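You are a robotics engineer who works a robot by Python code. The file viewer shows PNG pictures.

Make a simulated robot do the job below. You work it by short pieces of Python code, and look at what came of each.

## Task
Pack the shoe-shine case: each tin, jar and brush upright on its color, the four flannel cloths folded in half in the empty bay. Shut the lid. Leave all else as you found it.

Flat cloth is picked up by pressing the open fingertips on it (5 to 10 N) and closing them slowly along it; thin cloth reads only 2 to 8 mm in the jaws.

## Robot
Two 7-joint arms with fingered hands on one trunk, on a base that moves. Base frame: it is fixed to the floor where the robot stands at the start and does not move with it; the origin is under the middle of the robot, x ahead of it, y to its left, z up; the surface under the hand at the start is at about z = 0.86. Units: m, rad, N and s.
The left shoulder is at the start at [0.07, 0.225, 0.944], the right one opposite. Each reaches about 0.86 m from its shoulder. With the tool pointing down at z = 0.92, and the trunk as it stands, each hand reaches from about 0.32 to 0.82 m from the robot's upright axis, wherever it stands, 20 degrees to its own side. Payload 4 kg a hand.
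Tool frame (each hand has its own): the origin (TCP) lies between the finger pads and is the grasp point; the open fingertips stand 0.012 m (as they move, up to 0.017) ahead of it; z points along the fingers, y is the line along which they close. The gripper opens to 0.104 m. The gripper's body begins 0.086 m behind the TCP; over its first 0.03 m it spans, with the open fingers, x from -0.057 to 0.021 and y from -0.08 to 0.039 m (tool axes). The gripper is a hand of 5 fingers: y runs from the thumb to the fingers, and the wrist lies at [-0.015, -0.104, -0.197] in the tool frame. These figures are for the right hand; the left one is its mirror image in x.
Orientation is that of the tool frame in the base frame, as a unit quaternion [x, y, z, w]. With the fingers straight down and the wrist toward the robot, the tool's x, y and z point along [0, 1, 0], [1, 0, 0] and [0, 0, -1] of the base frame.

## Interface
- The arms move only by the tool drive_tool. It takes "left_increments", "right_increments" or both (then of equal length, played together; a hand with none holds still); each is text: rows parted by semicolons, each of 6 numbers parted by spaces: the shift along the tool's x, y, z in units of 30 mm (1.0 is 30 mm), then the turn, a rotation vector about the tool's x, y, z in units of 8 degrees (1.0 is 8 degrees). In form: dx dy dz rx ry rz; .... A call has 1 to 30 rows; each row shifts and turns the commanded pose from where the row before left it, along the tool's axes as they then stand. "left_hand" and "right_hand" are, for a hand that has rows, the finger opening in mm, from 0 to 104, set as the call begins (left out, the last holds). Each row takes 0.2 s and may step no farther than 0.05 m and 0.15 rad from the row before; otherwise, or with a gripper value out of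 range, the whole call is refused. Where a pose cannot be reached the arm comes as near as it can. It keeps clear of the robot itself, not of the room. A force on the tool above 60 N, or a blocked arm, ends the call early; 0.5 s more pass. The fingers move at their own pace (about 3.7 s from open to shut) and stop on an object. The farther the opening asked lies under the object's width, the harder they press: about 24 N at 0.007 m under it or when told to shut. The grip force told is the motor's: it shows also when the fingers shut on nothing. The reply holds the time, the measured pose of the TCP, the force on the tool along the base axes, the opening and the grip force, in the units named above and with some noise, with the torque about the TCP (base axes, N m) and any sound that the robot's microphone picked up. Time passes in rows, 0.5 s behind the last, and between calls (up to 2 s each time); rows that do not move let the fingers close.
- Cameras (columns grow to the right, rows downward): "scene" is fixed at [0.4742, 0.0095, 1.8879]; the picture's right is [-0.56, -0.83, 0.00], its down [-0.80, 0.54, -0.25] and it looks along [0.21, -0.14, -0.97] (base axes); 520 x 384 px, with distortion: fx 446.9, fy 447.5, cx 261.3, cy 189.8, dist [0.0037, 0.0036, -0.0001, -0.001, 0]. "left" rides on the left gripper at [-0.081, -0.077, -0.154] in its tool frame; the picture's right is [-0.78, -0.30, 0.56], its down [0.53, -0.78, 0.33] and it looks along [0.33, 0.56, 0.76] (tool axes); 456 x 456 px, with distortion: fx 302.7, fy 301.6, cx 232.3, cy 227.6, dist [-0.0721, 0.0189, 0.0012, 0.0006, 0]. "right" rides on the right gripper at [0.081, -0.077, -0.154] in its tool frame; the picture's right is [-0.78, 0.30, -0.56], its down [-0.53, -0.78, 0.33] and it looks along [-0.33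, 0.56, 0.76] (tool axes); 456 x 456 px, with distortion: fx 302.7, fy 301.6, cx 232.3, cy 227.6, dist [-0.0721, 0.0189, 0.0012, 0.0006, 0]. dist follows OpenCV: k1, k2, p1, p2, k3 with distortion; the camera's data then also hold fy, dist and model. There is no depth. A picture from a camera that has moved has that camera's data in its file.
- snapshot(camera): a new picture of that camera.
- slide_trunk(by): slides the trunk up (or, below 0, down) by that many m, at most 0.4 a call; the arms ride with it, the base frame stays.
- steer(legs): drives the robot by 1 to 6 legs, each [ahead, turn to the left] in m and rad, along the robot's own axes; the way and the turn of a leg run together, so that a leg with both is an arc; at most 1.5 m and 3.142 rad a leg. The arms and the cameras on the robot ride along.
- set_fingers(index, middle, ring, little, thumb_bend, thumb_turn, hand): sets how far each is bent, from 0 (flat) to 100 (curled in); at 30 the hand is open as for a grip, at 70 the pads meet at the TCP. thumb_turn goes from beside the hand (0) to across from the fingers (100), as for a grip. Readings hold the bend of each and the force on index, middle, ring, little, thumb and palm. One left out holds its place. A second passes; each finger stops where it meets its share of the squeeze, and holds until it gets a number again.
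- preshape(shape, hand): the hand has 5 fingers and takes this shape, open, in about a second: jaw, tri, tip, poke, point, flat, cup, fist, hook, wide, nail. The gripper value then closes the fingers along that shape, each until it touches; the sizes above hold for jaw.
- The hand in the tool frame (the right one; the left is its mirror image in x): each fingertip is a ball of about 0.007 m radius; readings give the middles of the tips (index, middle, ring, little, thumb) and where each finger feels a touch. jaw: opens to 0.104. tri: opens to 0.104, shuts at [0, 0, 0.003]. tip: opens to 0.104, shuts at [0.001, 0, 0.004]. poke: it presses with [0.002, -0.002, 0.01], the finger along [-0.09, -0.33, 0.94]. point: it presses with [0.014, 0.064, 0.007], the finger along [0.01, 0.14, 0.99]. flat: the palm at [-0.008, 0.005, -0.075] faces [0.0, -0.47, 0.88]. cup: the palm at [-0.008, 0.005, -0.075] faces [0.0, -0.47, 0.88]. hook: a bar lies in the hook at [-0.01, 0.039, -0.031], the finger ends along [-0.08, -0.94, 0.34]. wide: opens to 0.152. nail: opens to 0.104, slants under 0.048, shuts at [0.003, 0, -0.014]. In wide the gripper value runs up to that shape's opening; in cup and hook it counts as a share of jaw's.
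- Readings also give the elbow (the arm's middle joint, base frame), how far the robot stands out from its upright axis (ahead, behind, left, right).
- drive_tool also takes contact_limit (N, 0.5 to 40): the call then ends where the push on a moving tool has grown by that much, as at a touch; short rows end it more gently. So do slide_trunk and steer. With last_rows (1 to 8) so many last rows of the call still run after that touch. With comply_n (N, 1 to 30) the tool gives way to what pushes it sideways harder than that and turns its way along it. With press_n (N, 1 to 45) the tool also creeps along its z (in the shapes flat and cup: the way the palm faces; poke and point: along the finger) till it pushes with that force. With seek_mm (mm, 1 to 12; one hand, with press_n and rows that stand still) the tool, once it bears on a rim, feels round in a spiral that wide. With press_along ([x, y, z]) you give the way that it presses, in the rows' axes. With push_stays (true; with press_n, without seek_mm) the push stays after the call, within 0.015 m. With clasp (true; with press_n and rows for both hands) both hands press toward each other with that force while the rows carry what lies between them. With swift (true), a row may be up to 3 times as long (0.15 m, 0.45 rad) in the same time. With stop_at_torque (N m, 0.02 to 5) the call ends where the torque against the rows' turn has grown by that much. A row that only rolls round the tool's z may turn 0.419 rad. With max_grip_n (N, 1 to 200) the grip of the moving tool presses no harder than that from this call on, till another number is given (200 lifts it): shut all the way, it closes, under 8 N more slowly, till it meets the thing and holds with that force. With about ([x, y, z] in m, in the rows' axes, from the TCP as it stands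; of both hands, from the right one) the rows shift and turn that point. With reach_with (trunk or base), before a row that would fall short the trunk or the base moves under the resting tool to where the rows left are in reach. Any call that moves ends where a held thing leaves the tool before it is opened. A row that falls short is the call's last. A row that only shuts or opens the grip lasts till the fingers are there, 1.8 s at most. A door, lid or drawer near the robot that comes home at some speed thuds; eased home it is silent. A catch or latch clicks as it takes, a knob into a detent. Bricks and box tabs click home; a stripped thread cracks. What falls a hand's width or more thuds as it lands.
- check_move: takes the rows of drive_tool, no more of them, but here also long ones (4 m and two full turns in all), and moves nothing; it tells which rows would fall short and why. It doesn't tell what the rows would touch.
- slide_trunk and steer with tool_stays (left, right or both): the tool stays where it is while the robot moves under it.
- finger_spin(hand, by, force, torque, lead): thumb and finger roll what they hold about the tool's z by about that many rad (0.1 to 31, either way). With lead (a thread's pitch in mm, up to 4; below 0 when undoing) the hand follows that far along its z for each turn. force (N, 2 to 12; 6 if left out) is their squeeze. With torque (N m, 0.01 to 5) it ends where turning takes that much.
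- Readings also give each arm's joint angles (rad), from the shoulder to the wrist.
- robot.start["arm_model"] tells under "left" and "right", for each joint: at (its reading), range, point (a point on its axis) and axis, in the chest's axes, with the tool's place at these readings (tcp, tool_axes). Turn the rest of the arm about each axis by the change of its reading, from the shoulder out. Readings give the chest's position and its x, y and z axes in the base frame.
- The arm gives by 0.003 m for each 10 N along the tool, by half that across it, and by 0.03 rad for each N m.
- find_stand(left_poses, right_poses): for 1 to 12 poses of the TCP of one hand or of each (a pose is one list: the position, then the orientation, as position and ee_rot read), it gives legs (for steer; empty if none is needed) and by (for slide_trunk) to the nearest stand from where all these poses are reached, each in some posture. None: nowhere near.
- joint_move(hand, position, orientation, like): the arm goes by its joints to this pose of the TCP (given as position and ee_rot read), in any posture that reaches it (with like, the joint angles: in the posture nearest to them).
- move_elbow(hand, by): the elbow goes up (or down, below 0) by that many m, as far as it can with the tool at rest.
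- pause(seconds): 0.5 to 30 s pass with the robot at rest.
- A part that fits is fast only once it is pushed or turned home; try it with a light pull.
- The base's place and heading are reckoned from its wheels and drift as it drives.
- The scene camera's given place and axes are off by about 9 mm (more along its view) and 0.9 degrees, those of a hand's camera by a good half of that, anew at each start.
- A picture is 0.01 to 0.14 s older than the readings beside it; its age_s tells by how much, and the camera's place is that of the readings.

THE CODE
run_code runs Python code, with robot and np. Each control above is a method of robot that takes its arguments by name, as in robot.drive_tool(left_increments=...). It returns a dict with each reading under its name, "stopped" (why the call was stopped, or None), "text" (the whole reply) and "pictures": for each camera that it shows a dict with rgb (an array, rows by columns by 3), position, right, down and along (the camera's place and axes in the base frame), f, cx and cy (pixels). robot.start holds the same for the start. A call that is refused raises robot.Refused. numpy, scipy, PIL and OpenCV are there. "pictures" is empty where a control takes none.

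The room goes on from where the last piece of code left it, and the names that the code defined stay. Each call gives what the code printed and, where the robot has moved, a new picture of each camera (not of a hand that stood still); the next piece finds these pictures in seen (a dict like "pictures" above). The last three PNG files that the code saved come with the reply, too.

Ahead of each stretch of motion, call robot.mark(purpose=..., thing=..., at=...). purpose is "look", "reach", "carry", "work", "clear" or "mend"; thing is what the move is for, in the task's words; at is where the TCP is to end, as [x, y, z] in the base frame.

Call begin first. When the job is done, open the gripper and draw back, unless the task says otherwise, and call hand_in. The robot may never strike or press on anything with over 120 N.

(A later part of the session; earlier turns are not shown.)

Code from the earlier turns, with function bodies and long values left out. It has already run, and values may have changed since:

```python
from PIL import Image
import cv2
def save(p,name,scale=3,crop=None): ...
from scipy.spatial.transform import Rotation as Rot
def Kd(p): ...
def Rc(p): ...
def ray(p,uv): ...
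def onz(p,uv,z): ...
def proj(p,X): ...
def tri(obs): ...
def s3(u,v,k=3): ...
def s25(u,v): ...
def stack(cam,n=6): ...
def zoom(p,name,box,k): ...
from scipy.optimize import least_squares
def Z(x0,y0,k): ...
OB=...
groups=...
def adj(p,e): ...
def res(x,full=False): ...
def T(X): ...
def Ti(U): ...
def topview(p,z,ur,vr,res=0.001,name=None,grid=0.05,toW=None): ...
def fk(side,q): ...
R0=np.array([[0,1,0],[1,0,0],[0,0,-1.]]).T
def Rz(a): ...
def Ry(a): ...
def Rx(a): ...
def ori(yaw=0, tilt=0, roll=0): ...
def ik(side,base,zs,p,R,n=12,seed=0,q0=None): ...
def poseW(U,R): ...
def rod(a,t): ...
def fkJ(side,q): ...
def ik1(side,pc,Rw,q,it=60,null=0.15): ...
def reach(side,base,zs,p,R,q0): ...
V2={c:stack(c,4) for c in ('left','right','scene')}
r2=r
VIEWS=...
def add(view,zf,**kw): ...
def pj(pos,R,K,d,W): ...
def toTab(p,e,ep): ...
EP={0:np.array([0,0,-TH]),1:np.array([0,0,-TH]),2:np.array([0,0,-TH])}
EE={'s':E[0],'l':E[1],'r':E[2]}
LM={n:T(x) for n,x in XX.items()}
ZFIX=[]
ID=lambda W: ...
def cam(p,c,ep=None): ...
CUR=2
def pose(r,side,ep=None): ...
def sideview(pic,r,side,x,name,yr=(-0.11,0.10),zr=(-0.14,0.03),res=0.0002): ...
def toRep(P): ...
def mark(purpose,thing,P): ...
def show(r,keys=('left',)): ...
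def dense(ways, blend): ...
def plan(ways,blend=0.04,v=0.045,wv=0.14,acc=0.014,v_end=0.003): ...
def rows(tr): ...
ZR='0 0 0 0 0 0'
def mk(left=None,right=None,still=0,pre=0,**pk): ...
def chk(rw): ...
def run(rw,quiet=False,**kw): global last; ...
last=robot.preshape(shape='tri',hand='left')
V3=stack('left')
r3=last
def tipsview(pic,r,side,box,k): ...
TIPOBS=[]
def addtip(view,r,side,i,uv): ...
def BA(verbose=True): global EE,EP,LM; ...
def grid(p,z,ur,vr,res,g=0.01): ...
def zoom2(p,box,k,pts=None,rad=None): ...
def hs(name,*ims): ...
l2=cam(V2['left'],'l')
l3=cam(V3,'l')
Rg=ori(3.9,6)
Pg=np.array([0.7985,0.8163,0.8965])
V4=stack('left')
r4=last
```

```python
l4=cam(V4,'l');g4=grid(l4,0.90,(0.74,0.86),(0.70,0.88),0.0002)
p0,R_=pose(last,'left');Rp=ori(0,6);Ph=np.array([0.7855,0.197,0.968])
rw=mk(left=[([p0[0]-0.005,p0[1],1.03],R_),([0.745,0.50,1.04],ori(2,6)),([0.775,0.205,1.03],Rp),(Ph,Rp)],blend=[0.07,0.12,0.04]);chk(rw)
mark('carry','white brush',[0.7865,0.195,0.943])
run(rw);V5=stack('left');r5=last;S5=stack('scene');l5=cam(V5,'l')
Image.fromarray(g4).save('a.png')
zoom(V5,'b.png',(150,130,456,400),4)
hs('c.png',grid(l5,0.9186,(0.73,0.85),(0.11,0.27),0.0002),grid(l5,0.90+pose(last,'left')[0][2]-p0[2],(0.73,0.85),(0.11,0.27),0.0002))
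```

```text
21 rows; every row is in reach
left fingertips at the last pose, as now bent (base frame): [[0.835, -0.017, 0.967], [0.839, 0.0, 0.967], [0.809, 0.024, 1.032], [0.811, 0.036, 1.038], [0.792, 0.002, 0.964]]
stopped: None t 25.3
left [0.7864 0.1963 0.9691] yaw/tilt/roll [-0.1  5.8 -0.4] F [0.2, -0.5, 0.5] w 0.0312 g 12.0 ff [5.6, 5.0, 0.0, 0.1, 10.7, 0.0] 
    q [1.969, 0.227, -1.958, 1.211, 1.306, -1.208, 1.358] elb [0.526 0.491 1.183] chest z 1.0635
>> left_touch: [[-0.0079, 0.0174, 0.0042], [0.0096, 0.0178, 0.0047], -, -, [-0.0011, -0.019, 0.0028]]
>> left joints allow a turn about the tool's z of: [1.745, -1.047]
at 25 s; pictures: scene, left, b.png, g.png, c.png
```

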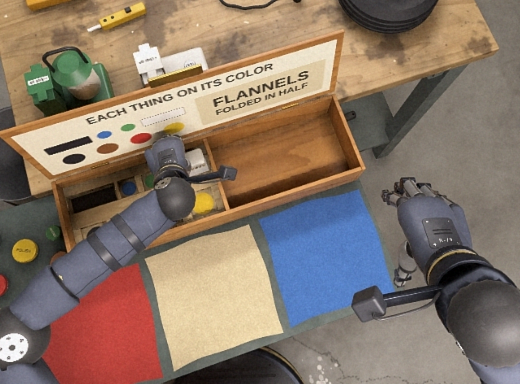

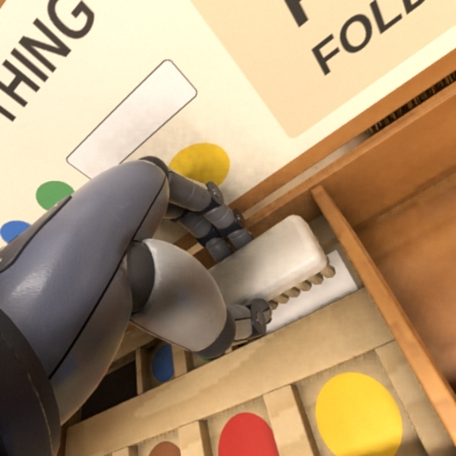

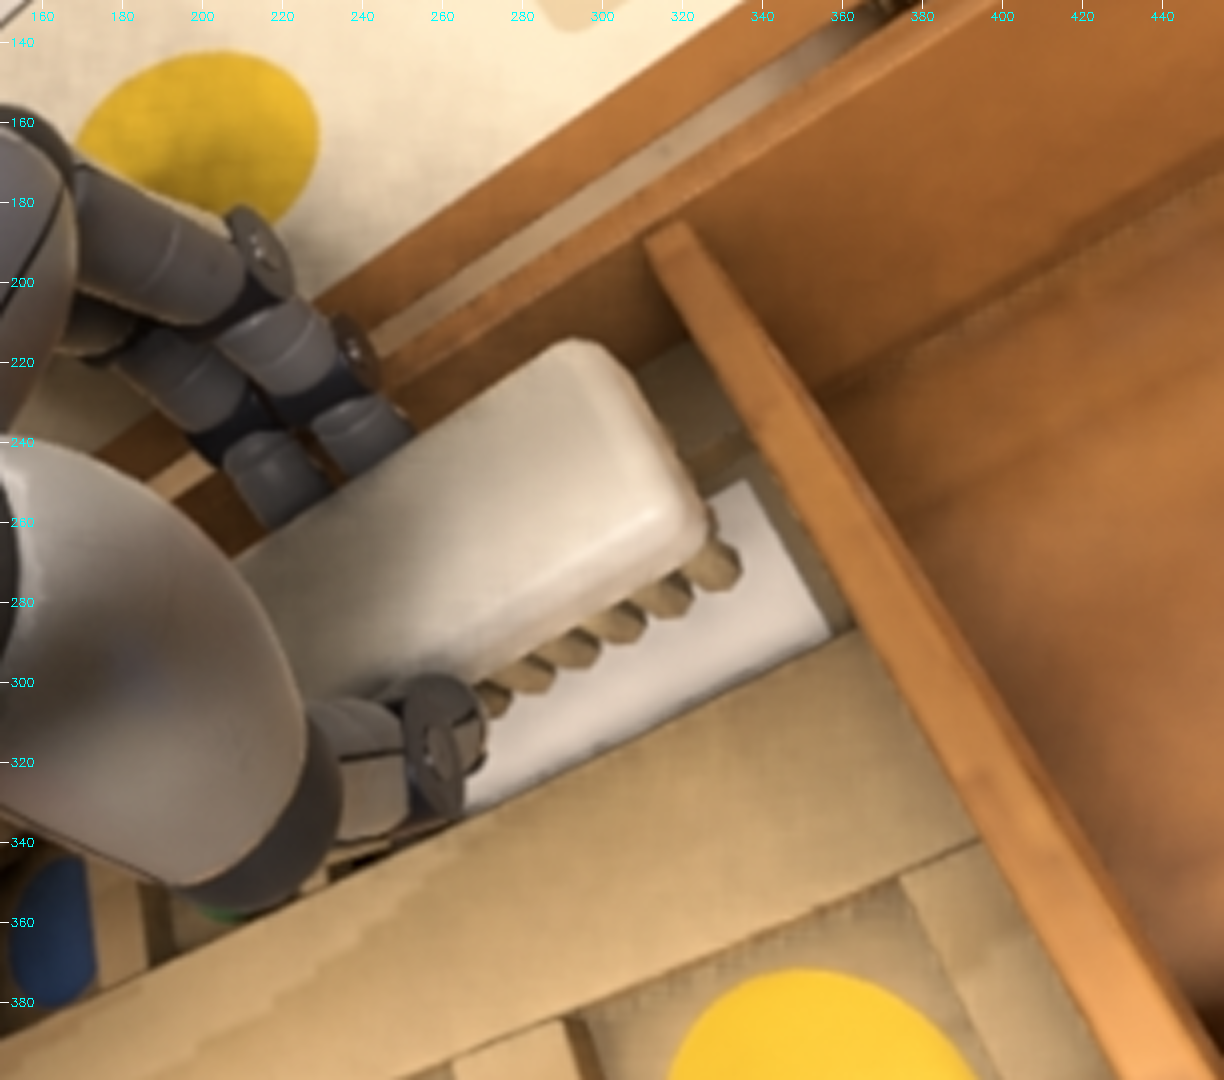

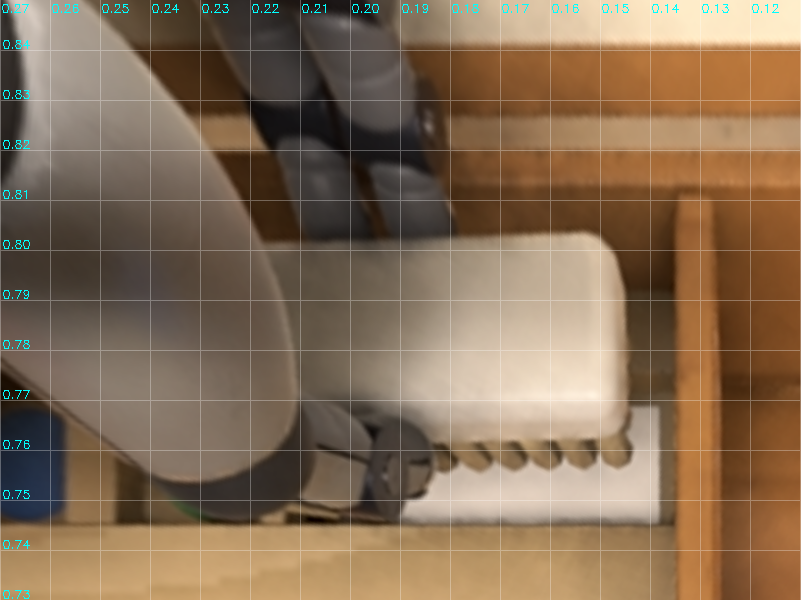

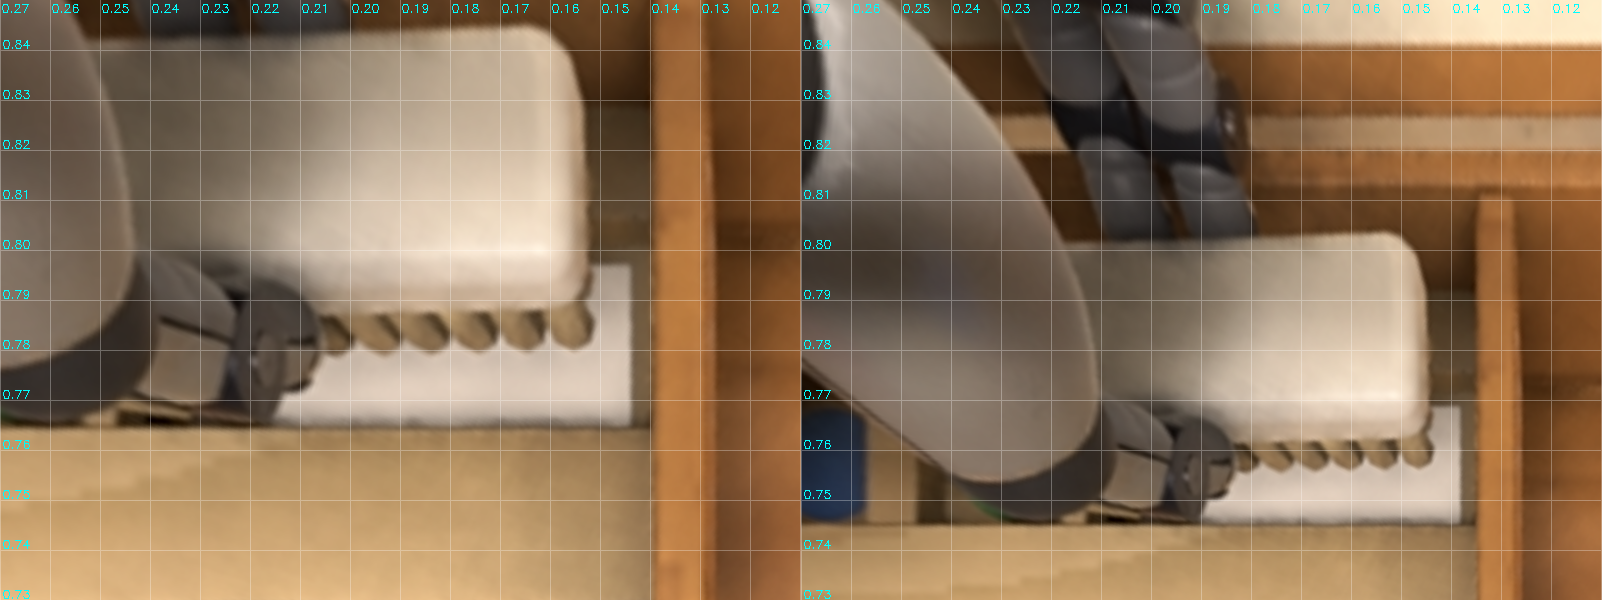

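```python
zoom(V5,'a.png',(150,320,456,456),5)
zoom(V5,'b.png',(0,40,456,260),3)
```

```text
at 25 s; pictures: a.png, b.png
```

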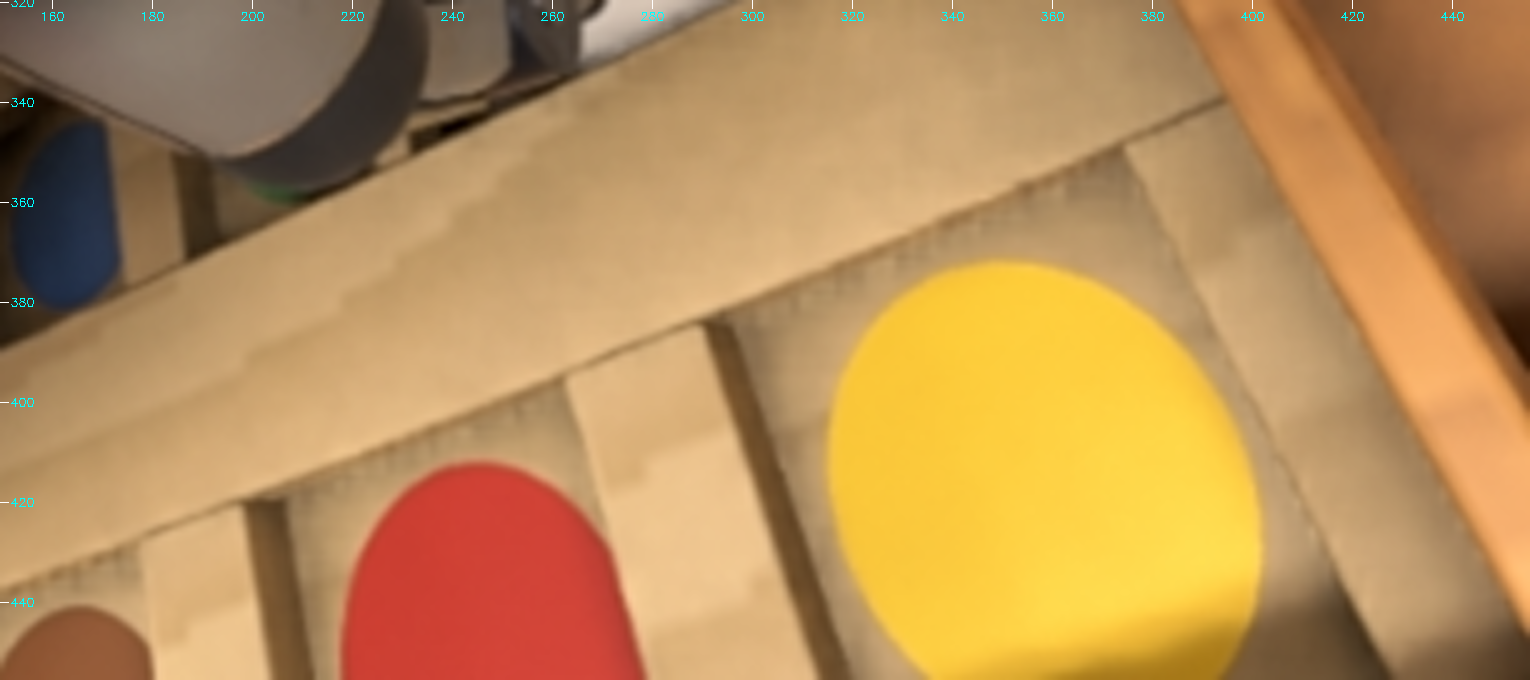

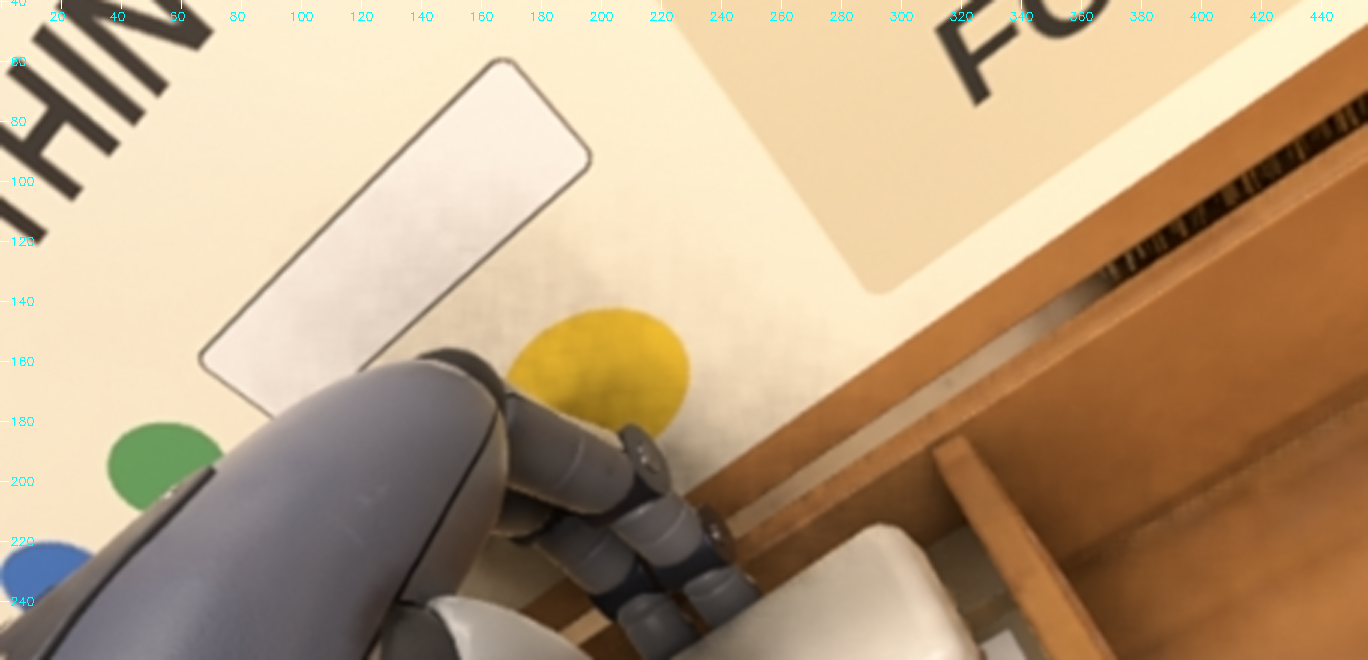

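```python
VIEWS['l5']=(V5,'l',2);VIEWS['l4']=(V4,'l',2)
add('l5',Z(150,320,5),pyBR=(1122,147),pyBL=(704,321),prBR=(565,376),prBL=(244,501),pbBR=(138,540))
add('l5',Z(150,130,4),wBR=(747,480),divB=(664,229));add('l5',Z(0,40,3),beigeBL=(875,297),Lg=(167,470))
add('l4',Z(150,160,5),Jbl=(1108,250))
BA()
for n in ['FLt','FLb','redBR','tBL','Jbl','Tr','Tk','Ty','Tb','Dk','Db','Dr','Dy','Dbl','Dg','pkBL','pkBR','pbBL','pbBR','prBL','prBR','pyBL','pyBR','kBL','kBR','wBL','wBR','divB']: print(n,LM[n])
l5=cam(V5,'l');l4=cam(V4,'l');dz=pose(r5,'left')[0][2]-pose(r4,'left')[0][2]
hs('c.png',grid(l5,LM['pyBL'][2],(0.73,0.85),(0.11,0.27),0.0002),grid(l5,0.899+dz,(0.73,0.85),(0.11,0.27),0.0002))
hs('a.png',grid(l4,0.899,(0.74,0.86),(0.70,0.86),0.0002),grid(cam(V3,'l'),0.899,(0.74,0.86),(0.70,0.88),0.0002))
show(last);show(r4)
```

```text
s rms 0.21 [('FRb', array([-1.6,  0.3]))]
l rms 0.21 []
r rms 0.22 []
l1 rms 0.2 []
r1 rms 0.27 []
l2 rms 0.27 []
r2 rms 0.32 []
l3 rms 0.17 []
l5 rms 0.14 []
l4 rms 0.13 []
tip l3 [0.1 0.3]; tip l3 [0.1 0.7]; tip l3 [0.2 0. ]; tip l2 [-0.3 -0.5]; tip l2 [ 0.1 -0.3]; tip r2 [-0.1  0.5]; tip r2 [ 0.1 -0.3]; tip r2 [-0.1 -0.5]; 
{'s': array([ 0.0009,  0.0001,  0.0005, -0.0078,  0.0014, -0.0138]), 'l': array([-0.0054,  0.004 ,  0.0013, -0.0093,  0.0007, -0.011 ]), 'r': array([-0.0004,  0.0004,  0.0073, -0.0051,  0.0035,  0.0086])}
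{0: (array([-0.0023,  0.0037]), np.float64(14.655)), 1: (array([0.0006, 0.0007]), np.float64(15.139)), 2: (array([-0.0078,  0.0083]), np.float64(13.742))}
FLt [0.6499 0.4784 0.949 ]
FLb [0.6497 0.4774 0.8598]
redBR [0.6264 0.3642 0.8606]
tBL [0.844  0.9034 0.8598]
Jbl [0.7948 0.7345 0.9012]
Tr [0.677  0.6724 0.8783]
Tk [0.7819 0.6746 0.8761]
Ty [0.7312 0.595  0.8778]
Tb [0.677  0.5217 0.8789]
Dk [0.7006 0.4239 0.9059]
Db [0.701  0.3442 0.9059]
Dr [0.7005 0.2639 0.9059]
Dy [0.7011 0.1836 0.9058]
Dbl [0.7868 0.3314 0.9058]
Dg [0.7874 0.2771 0.9058]
pkBL [0.7292 0.4528 0.9156]
pkBR [0.7286 0.3949 0.9157]
pbBL [0.7291 0.3724 0.9156]
pbBR [0.7291 0.315  0.9156]
prBL [0.729  0.2928 0.9158]
prBR [0.7289 0.2348 0.9156]
pyBL [0.729  0.2125 0.9158]
pyBR [0.7289 0.1548 0.9153]
kBL [0.8029 0.4607 0.9058]
kBR [0.803  0.3632 0.9057]
wBL [0.8045 0.245  0.9061]
wBR [0.8032 0.147  0.9058]
divB [0.8295 0.134  0.9489]
stopped: None t 25.3
left [0.786  0.1979 0.9691] yaw/tilt/roll [-0.1  5.8 -0.4] F [0.2, -0.5, 0.5] w 0.0312 g 12.0 ff [5.6, 5.0, 0.0, 0.1, 10.7, 0.0] 
    q [1.969, 0.227, -1.958, 1.211, 1.306, -1.208, 1.358] elb [0.525 0.493 1.183] chest z 1.0635
>> left_touch: [[-0.0079, 0.0174, 0.0042], [0.0096, 0.0178, 0.0047], -, -, [-0.0011, -0.019, 0.0028]]
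>> left joints allow a turn about the tool's z of: [1.745, -1.047]
stopped: None t 20.6
left [0.7976 0.8178 0.8967] yaw/tilt/roll [4.2 6.  0.2] F [0.0, -0.3, 1.6] w 0.0317 g 11.7 ff [5.2, 5.6, 0.0, 0.0, 10.8, 0.0] 
    q [2.054, 1.468, -2.061, 1.257, 1.484, -0.836, 0.194] elb [0.362 0.825 1.08 ] chest z 1.0639
>> left_touch: [[-0.008, 0.0179, 0.0037], [0.0091, 0.0167, 0.0031], -, -, [-0.0002, -0.018, 0.0031]]
>> left joints allow a turn about the tool's z of: [1.047, -2.094]
at 25 s; pictures: c.png, g.png, a.png
```

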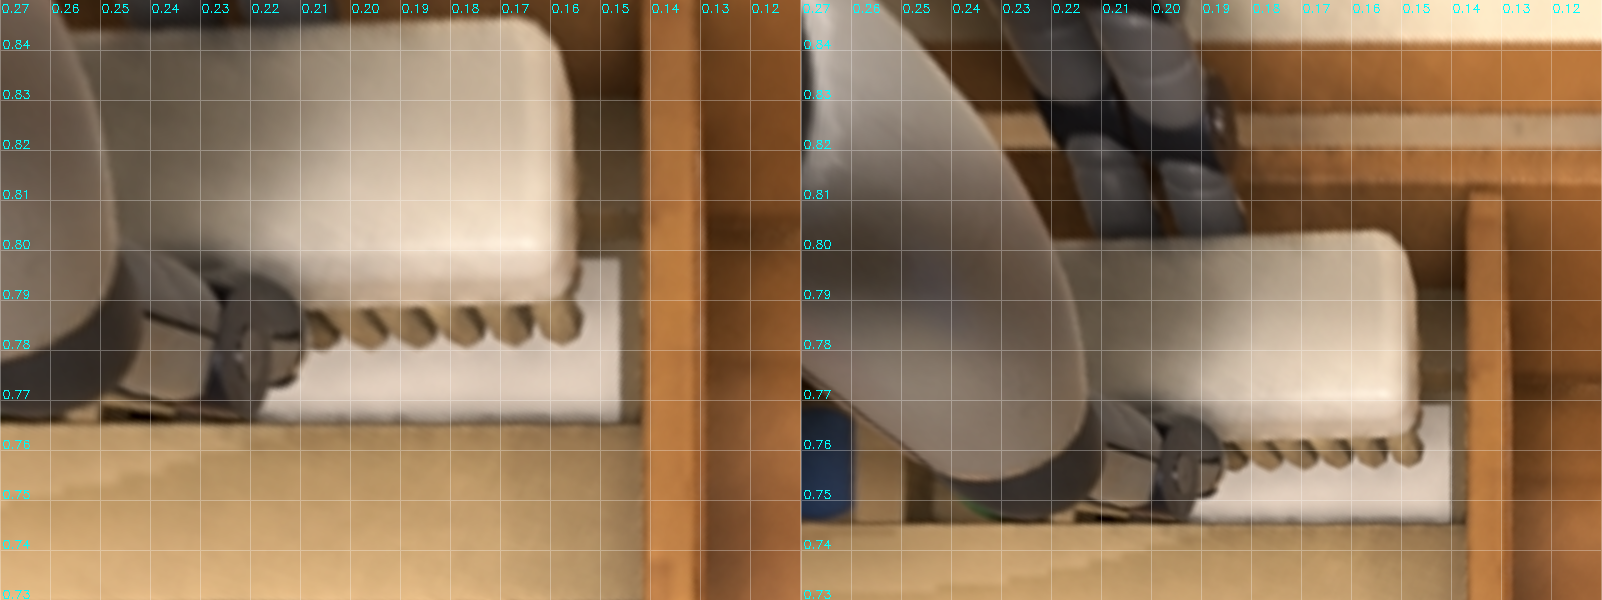

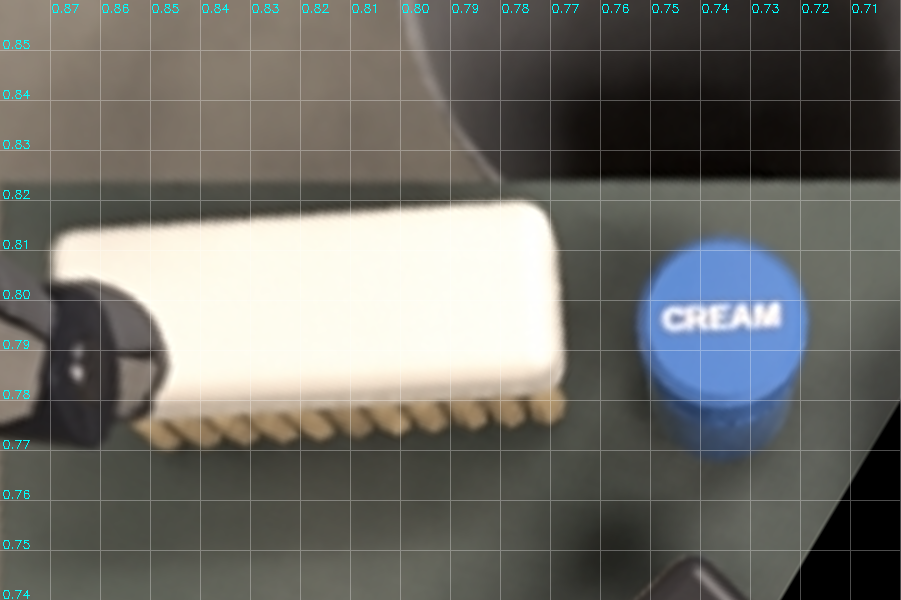

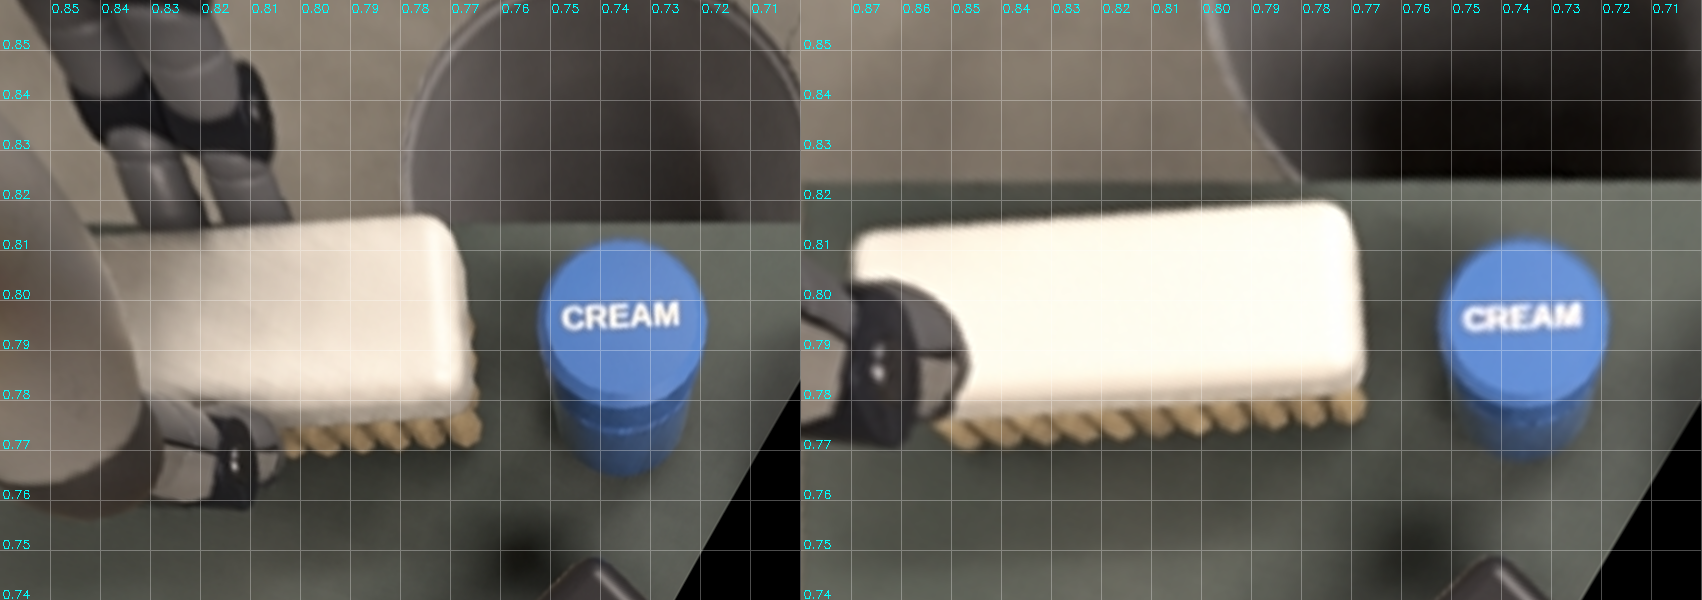

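```python
Rp=ori(-1.7,6,0.1);Pp=np.array([0.7870,0.1960,0.9415])
run(mk(left=[(Pp+[0,0,0.015],Rp),(Pp,Rp)],blend=0.004,v=0.006,still=0),contact_limit=6)
V6=stack('left',4);r6=last;zoom(V6,'a.png',(150,130,456,400),4)
```

```text
stopped: None t 26.9
left [0.7866 0.196  0.9424] yaw/tilt/roll [-1.4  6.3  0.7] F [0.5, 1.0, 2.8] w 0.031 g 12.4 ff [5.2, 6.4, 0.0, 0.0, 10.9, 0.0] 
    q [1.927, 0.223, -1.974, 1.229, 1.258, -1.182, 1.377] elb [0.53  0.491 1.17 ] chest z 1.0635
>> left_touch: [[-0.0077, 0.017, 0.0042], [0.0086, 0.0172, 0.0034], -, -, [0.0, -0.0192, 0.0035]]
>> left joints allow a turn about the tool's z of: [1.745, -1.047]
at 27 s; pictures: scene, left, a.png
```

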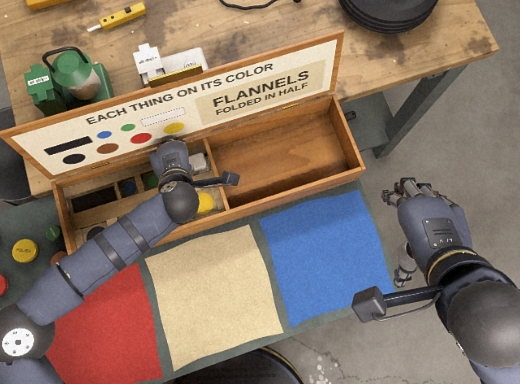

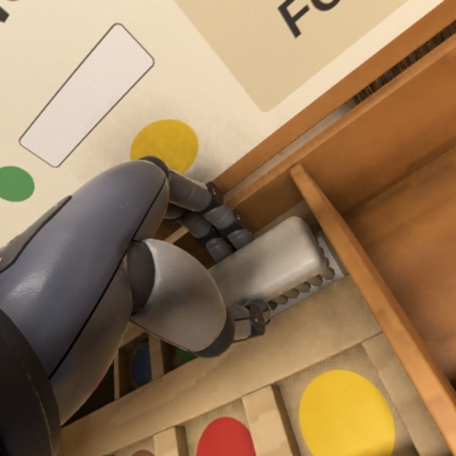

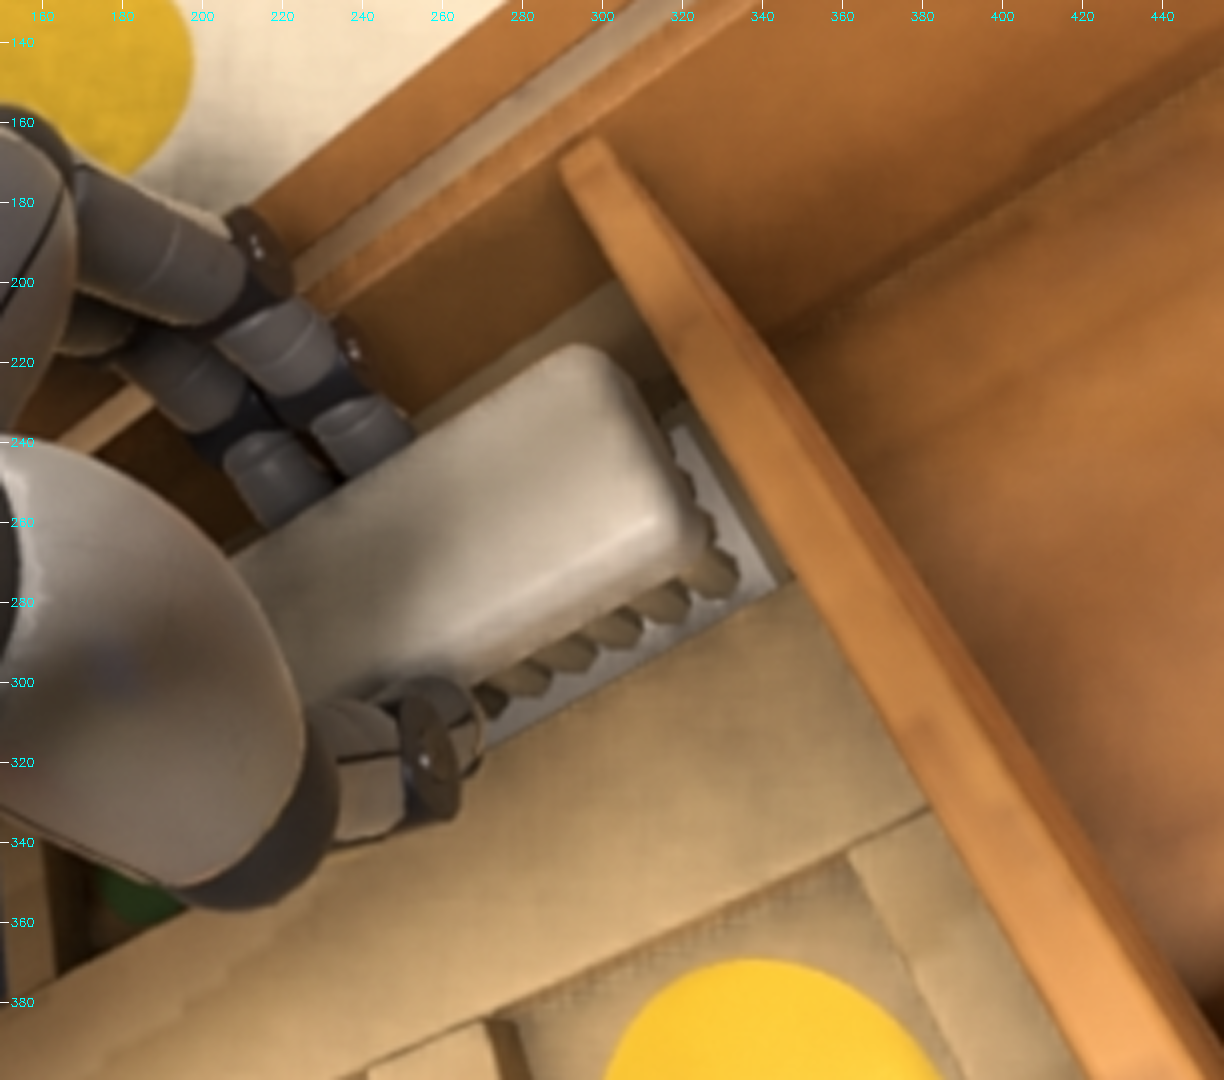

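```python
p0,R_=pose(last,'left')
mark('clear','white brush',p0+[-0.004,0,0.04])
run(mk(left=[(p0+[-0.002,0,0.035],R_)],pre=2,v=0.02,v_end=0.012),left_hand=43,quiet=True);V7=stack('left',3);r7=last
Rg=ori(44.5,6);Pg=np.array([0.7037,0.764,0.8955])
rw=mk(left=[([0.765,0.22,1.02],ori(0,6)),([0.70,0.60,1.03],ori(30,6)),(Pg+[0,0,0.075],Rg)],blend=[0.04,0.12]);chk(rw)
mark('reach','black brush',Pg)
run(rw,left_hand=54);V8=stack('left');r8=last;S8=stack('scene');l8=cam(V8,'l')
zoom(S8,'a.png',(40,120,240,280),6)
hs('c.png',grid(l8,0.897,(0.63,0.83),(0.68,0.84),0.0002),grid(cam(V3,'l'),0.897,(0.63,0.83),(0.68,0.84),0.0002))
```

```text
17 rows; every row is in reach
left fingertips at the last pose, as now bent (base frame): [[0.902, 0.571, 0.969], [0.894, 0.587, 0.969], [0.85, 0.58, 1.024], [0.843, 0.589, 1.031], [0.848, 0.55, 0.964]]
stopped: None t 34.3
left [0.7067 0.7643 0.9703] yaw/tilt/roll [44.3  5.9  0.2] F [0.7, 0.7, -0.4] w 0.0518 g 0.2 ff [0.0, 0.1, 0.0, 0.0, 0.1, 0.1] 
    q [2.41, 1.52, -2.154, 1.794, 0.941, -1.597, 1.236] elb [0.344 0.832 1.08 ] chest z 1.0629
>> left joints allow a turn about the tool's z of: [2.793, -1.745]
at 34 s; pictures: scene, left, a.png, g.png, c.png
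```

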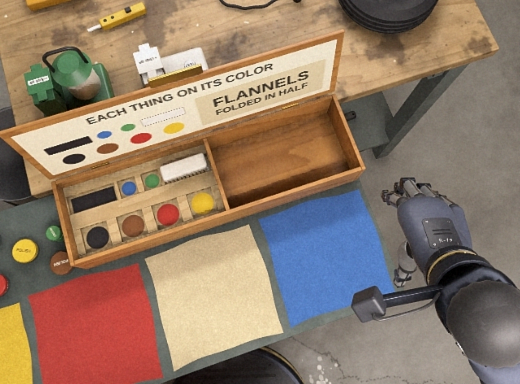

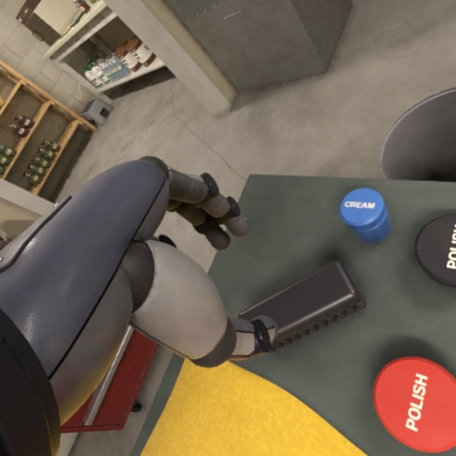

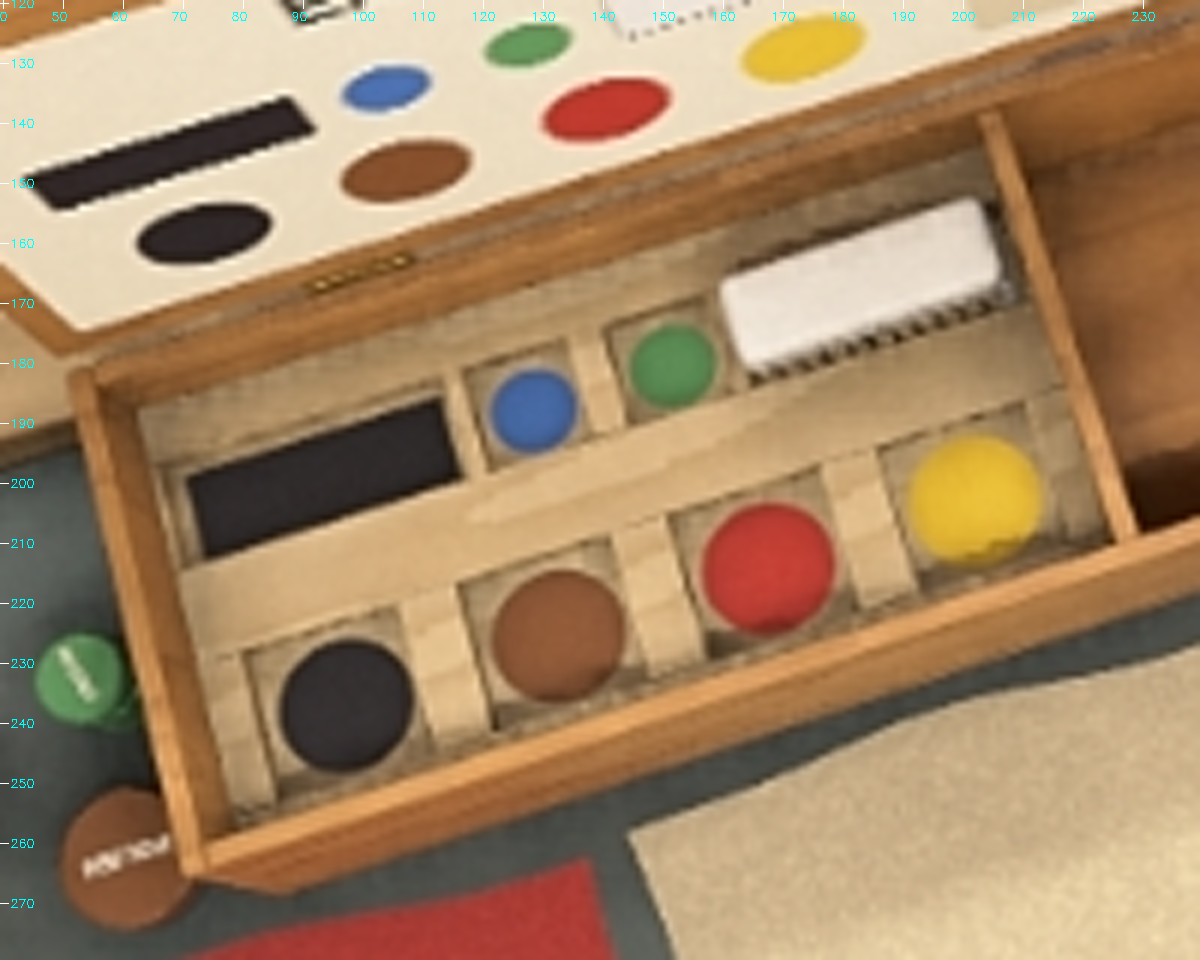

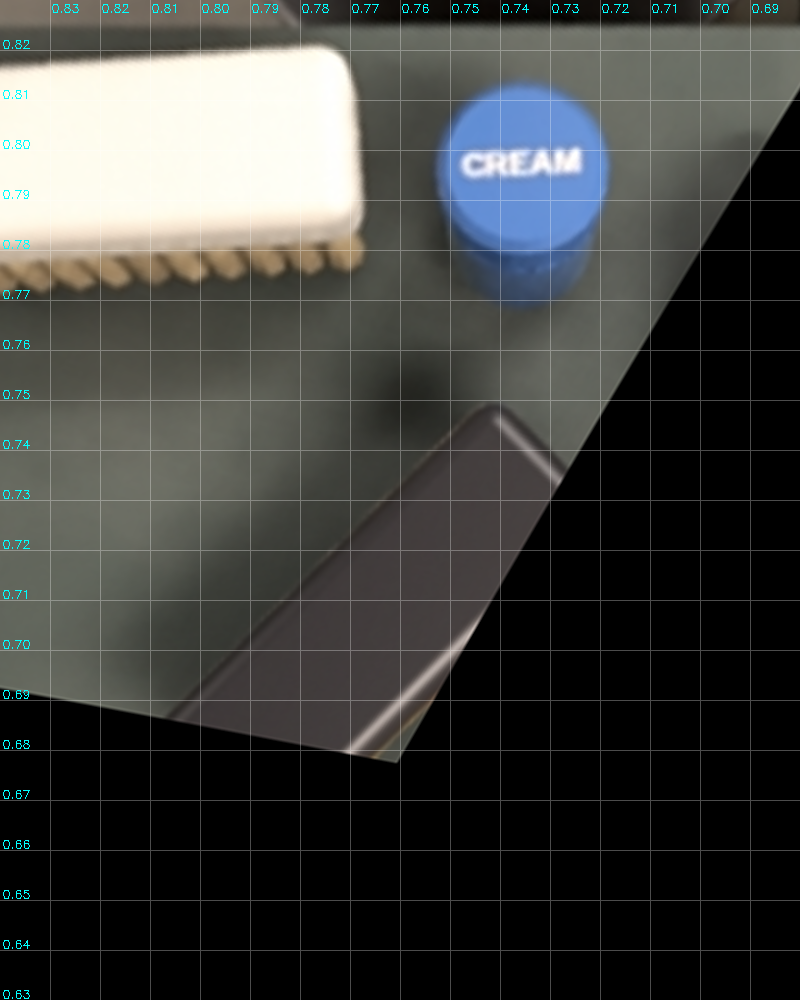

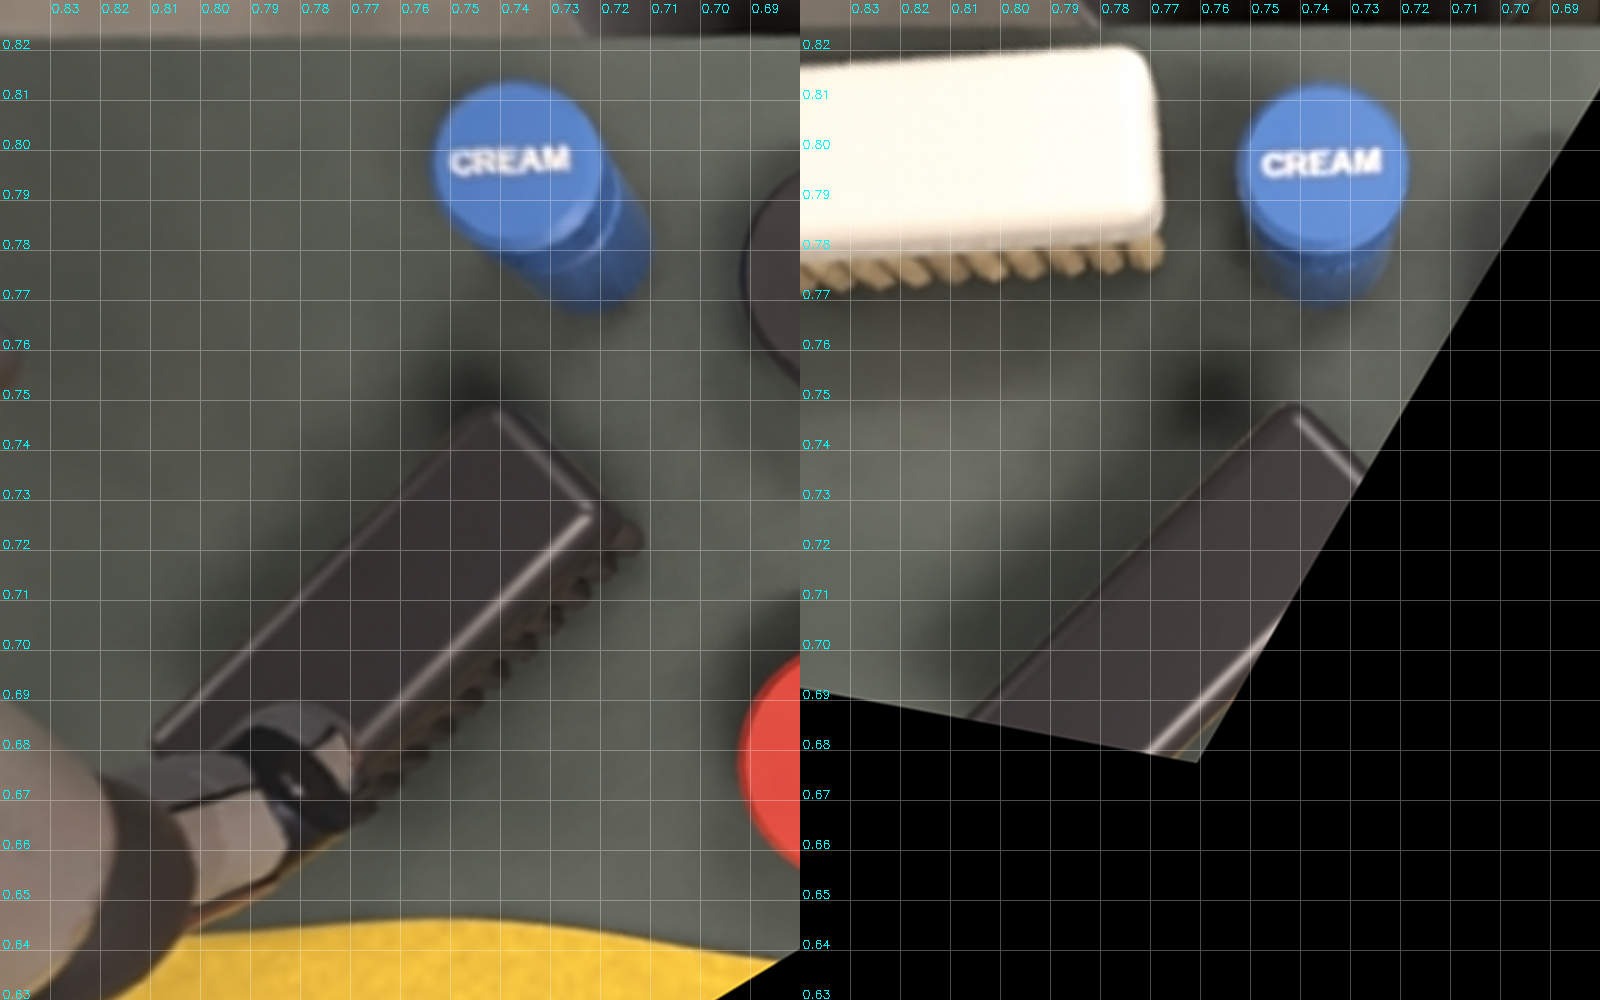

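```python
for s in ['0 0 0 0 0 0','-10 0 0 0 0 0','0 0 -8 0 0 0','0 33.333 0 0 0 0']:
    c=robot.check_move(left_increments=s);print(c)
print(last['left_position'],last['left_ee_rot'],last['left_fingertips'])
print(Rot.from_quat(last['left_ee_rot']).apply(last['left_fingertips'])+last['left_position'])
```

```text
{'stopped': None, 'text': 'every row is in reach\nleft fingertips at the last pose, as now bent (base frame): [[0.907, 0.575, 0.969], [0.899, 0.589, 0.969], [0.85, 0.58, 1.024], [0.843, 0.589, 1.031], [0.843, 0.547, 0.963]]', 'every row is in reach': '', 'left fingertips at the last pose, as now bent (base frame)': [[0.907, 0.575, 0.969], [0.899, 0.589, 0.969], [0.85, 0.58, 1.024], [0.843, 0.589, 1.031], [0.843, 0.547, 0.963]], 'pictures': {}}
{'stopped': None, 'text': 'every row is in reach\nleft fingertips at the last pose, as now bent (base frame): [[1.06, 0.316, 0.969], [1.051, 0.331, 0.969], [1.002, 0.322, 1.024], [0.995, 0.33, 1.031], [0.996, 0.289, 0.963]]', 'every row is in reach': '', 'left fingertips at the last pose, as now bent (base frame)': [[1.06, 0.316, 0.969], [1.051, 0.331, 0.969], [1.002, 0.322, 1.024], [0.995, 0.33, 1.031], [0.996, 0.289, 0.963]], 'pictures': {}}
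{'stopped': None, 'text': 'every row is in reach\nleft fingertips at the last pose, as now bent (base frame): [[0.886, 0.562, 1.208], [0.877, 0.577, 1.208], [0.829, 0.568, 1.263], [0.821, 0.576, 1.269], [0.822, 0.535, 1.202]]', 'every row is in reach': '', 'left fingertips at the last pose, as now bent (base frame)': [[0.886, 0.562, 1.208], [0.877, 0.577, 1.208], [0.829, 0.568, 1.263], [0.821, 0.576, 1.269], [0.822, 0.535, 1.202]], 'pictures': {}}
{'stopped': None, 'text': 'left hand would fall short: row 1 (row 1: the arm is stretched; short by 0.778 m and 0.0 rad; no clear posture reaches the last pose from here; with reach_with the robot looks for a place from which the rows are in reach)\nleft fingertips at the last pose, as now bent (base frame): [[1.764, 1.08, 1.071], [1.756, 1.094, 1.071], [1.707, 1.085, 1.125], [1.7, 1.094, 1.132], [1.7, 1.053, 1.065]]', 'left hand would fall short': 'row 1 (row 1: the arm is stretched; short by 0.778 m and 0.0 rad; no clear posture reaches the last pose from here; with reach_with the robot looks for a place from which the rows are in reach)', 'left fingertips at the last pose, as now bent (base frame)': [[1.764, 1.08, 1.071], [1.756, 1.094, 1.071], [1.707, 1.085, 1.125], [1.7, 1.094, 1.132], [1.7, 1.053, 1.065]], 'pictures': {}}
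[0.8736, 0.5646, 0.9703] [0.495, 0.867, 0.046, 0.024] [[-0.0084, 0.0344, 0.0034], [0.008, 0.0338, 0.0041], [0.0251, -0.0068, -0.054], [0.036, -0.0081, -0.0619], [0.0005, -0.0347, 0.0031]]
[[0.9076 0.5749 0.9704]
 [0.8988 0.5888 0.9698]
 [0.8503 0.5797 1.0234]
 [0.843  0.588  1.0312]
 [0.8439 0.5477 0.9636]]
at 34 s; pictures: scene
```

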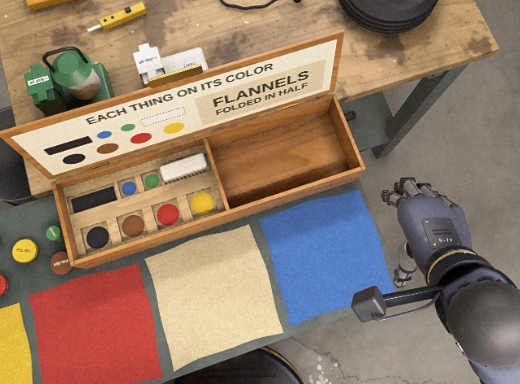

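```python
import time
def cmdpose(side):
    key=side+' fingertips at the last pose, as now bent (base frame)'
    f=lambda s:np.array(robot.check_move(**{side+'_increments':s})[key]).mean(0)
    t0=f(ZR);X=(f('100 0 0 0 0 0')-t0)/3;Y=(f('0 100 0 0 0 0')-t0)/3
    R=np.array([X,Y,np.cross(X,Y)]).T;u,s,vt=np.linalg.svd(R);R=u@vt
    P=(t0+f('0 0 0 22.5 0 0')+f('0 0 0 0 22.5 0')+f('0 0 0 0 0 22.5'))/4
    e=EP[CUR];G=Rz(np.degrees(e[2]));return G@P+[e[0],e[1],0],G@R
def eul(R): return (Rot.from_matrix(R@R0.T).as_euler('ZYX',degrees=True)*[1,-1,1]).round(2)
t=time.time();cp=cmdpose('left');print(time.time()-t,cp[0],eul(cp[1]));print(pose(last,'left')[0],eul(pose(last,'left')[1]))
def mk(left=None,right=None,still=0,pre=0,**pk):
    sides=[s for s,w in (('left',left),('right',right)) if w is not None]
    ways=[[cmdpose(s)]+[(np.array(p,float),R) for p,R in w] for s,w in (('left',left),('right',right)) if w is not None]
    return {s:[ZR]*pre+rows(tr)+[ZR]*still for s,tr in zip(sides,plan(ways,**pk))}
def chk(rw):
    print(len(list(rw.values())[0]),'rows;',[l for l in robot.check_move(**{s+'_increments':'; '.join(x[:30]) for s,x in rw.items()})['text'].split('\n') if 'fingertips' not in l])
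def grid(p,z,ur,vr,res,g=0.01):
    topview(p,z,ur,vr,res,'/tmp/g.bmp',g,ID);return np.array(Image.open('/tmp/g.bmp'))
Rg=ori(44.0,6);Pg=np.array([0.7045,0.7649,0.8945])+ori(44,0)[:,1]*0.0005
run(mk(left=[(Pg+[0,0,0.035],Rg),(Pg,Rg)],blend=0.02,v=0.03))
run({'left':[ZR]},left_hand=0,max_grip_n=12);print(last['left_fingertips'],last['left_bend'])
V9=stack('left');r9=last
hs('c.png',grid(cam(V9,'l'),0.897,(0.63,0.83),(0.68,0.84),0.0002))
```

```text
Traceback (most recent call last):
  File "code28", line 11, in <module>
    t=time.time();cp=cmdpose('left');print(time.time()-t,cp[0],eul(cp[1]));print(pose(last,'left')[0],eul(pose(last,'left')[1]))
                     ~~~~~~~^^^^^^^^
  File "code28", line 6, in cmdpose
    t0=f(ZR);X=(f('100 0 0 0 0 0')-t0)/3;Y=(f('0 100 0 0 0 0')-t0)/3
                ~^^^^^^^^^^^^^^^^^
  File "code28", line 5, in <lambda>
    f=lambda s:np.array(robot.check_move(**{side+'_increments':s})[key]).mean(0)
                        ~~~~~~~~~~~~~~~~^^^^^^^^^^^^^^^^^^^^^^^^^^
Refused: 100.0 is not a number from -50 to 50
at 34 s; pictures: scene
```

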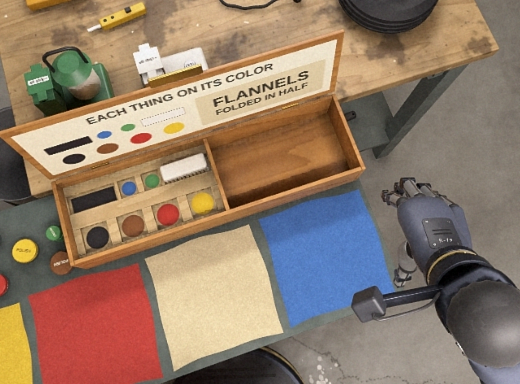

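```python
def cmdpose(side):
    key=side+' fingertips at the last pose, as now bent (base frame)'
    f=lambda s:np.array(robot.check_move(**{side+'_increments':s})[key]).mean(0)
    t0=f(ZR);X=(f('30 0 0 0 0 0')-t0)/.9;Y=(f('0 30 0 0 0 0')-t0)/.9
    R=np.array([X,Y,np.cross(X,Y)]).T;u,s,vt=np.linalg.svd(R);R=u@vt
    P=(t0+f('0 0 0 22.5 0 0')+f('0 0 0 0 22.5 0')+f('0 0 0 0 0 22.5'))/4
    e=EP[CUR];G=Rz(np.degrees(e[2]));return G@P+[e[0],e[1],0],G@R
t=time.time();cp=cmdpose('left');print(time.time()-t,cp[0],eul(cp[1]));print(pose(last,'left')[0],eul(pose(last,'left')[1]))
```

```text
1.3005177974700928 [0.7062 0.7645 0.9696] [44.26  5.84 -0.03]
[0.7067 0.7643 0.9703] [44.28  5.95  0.23]
at 34 s; pictures: scene
```

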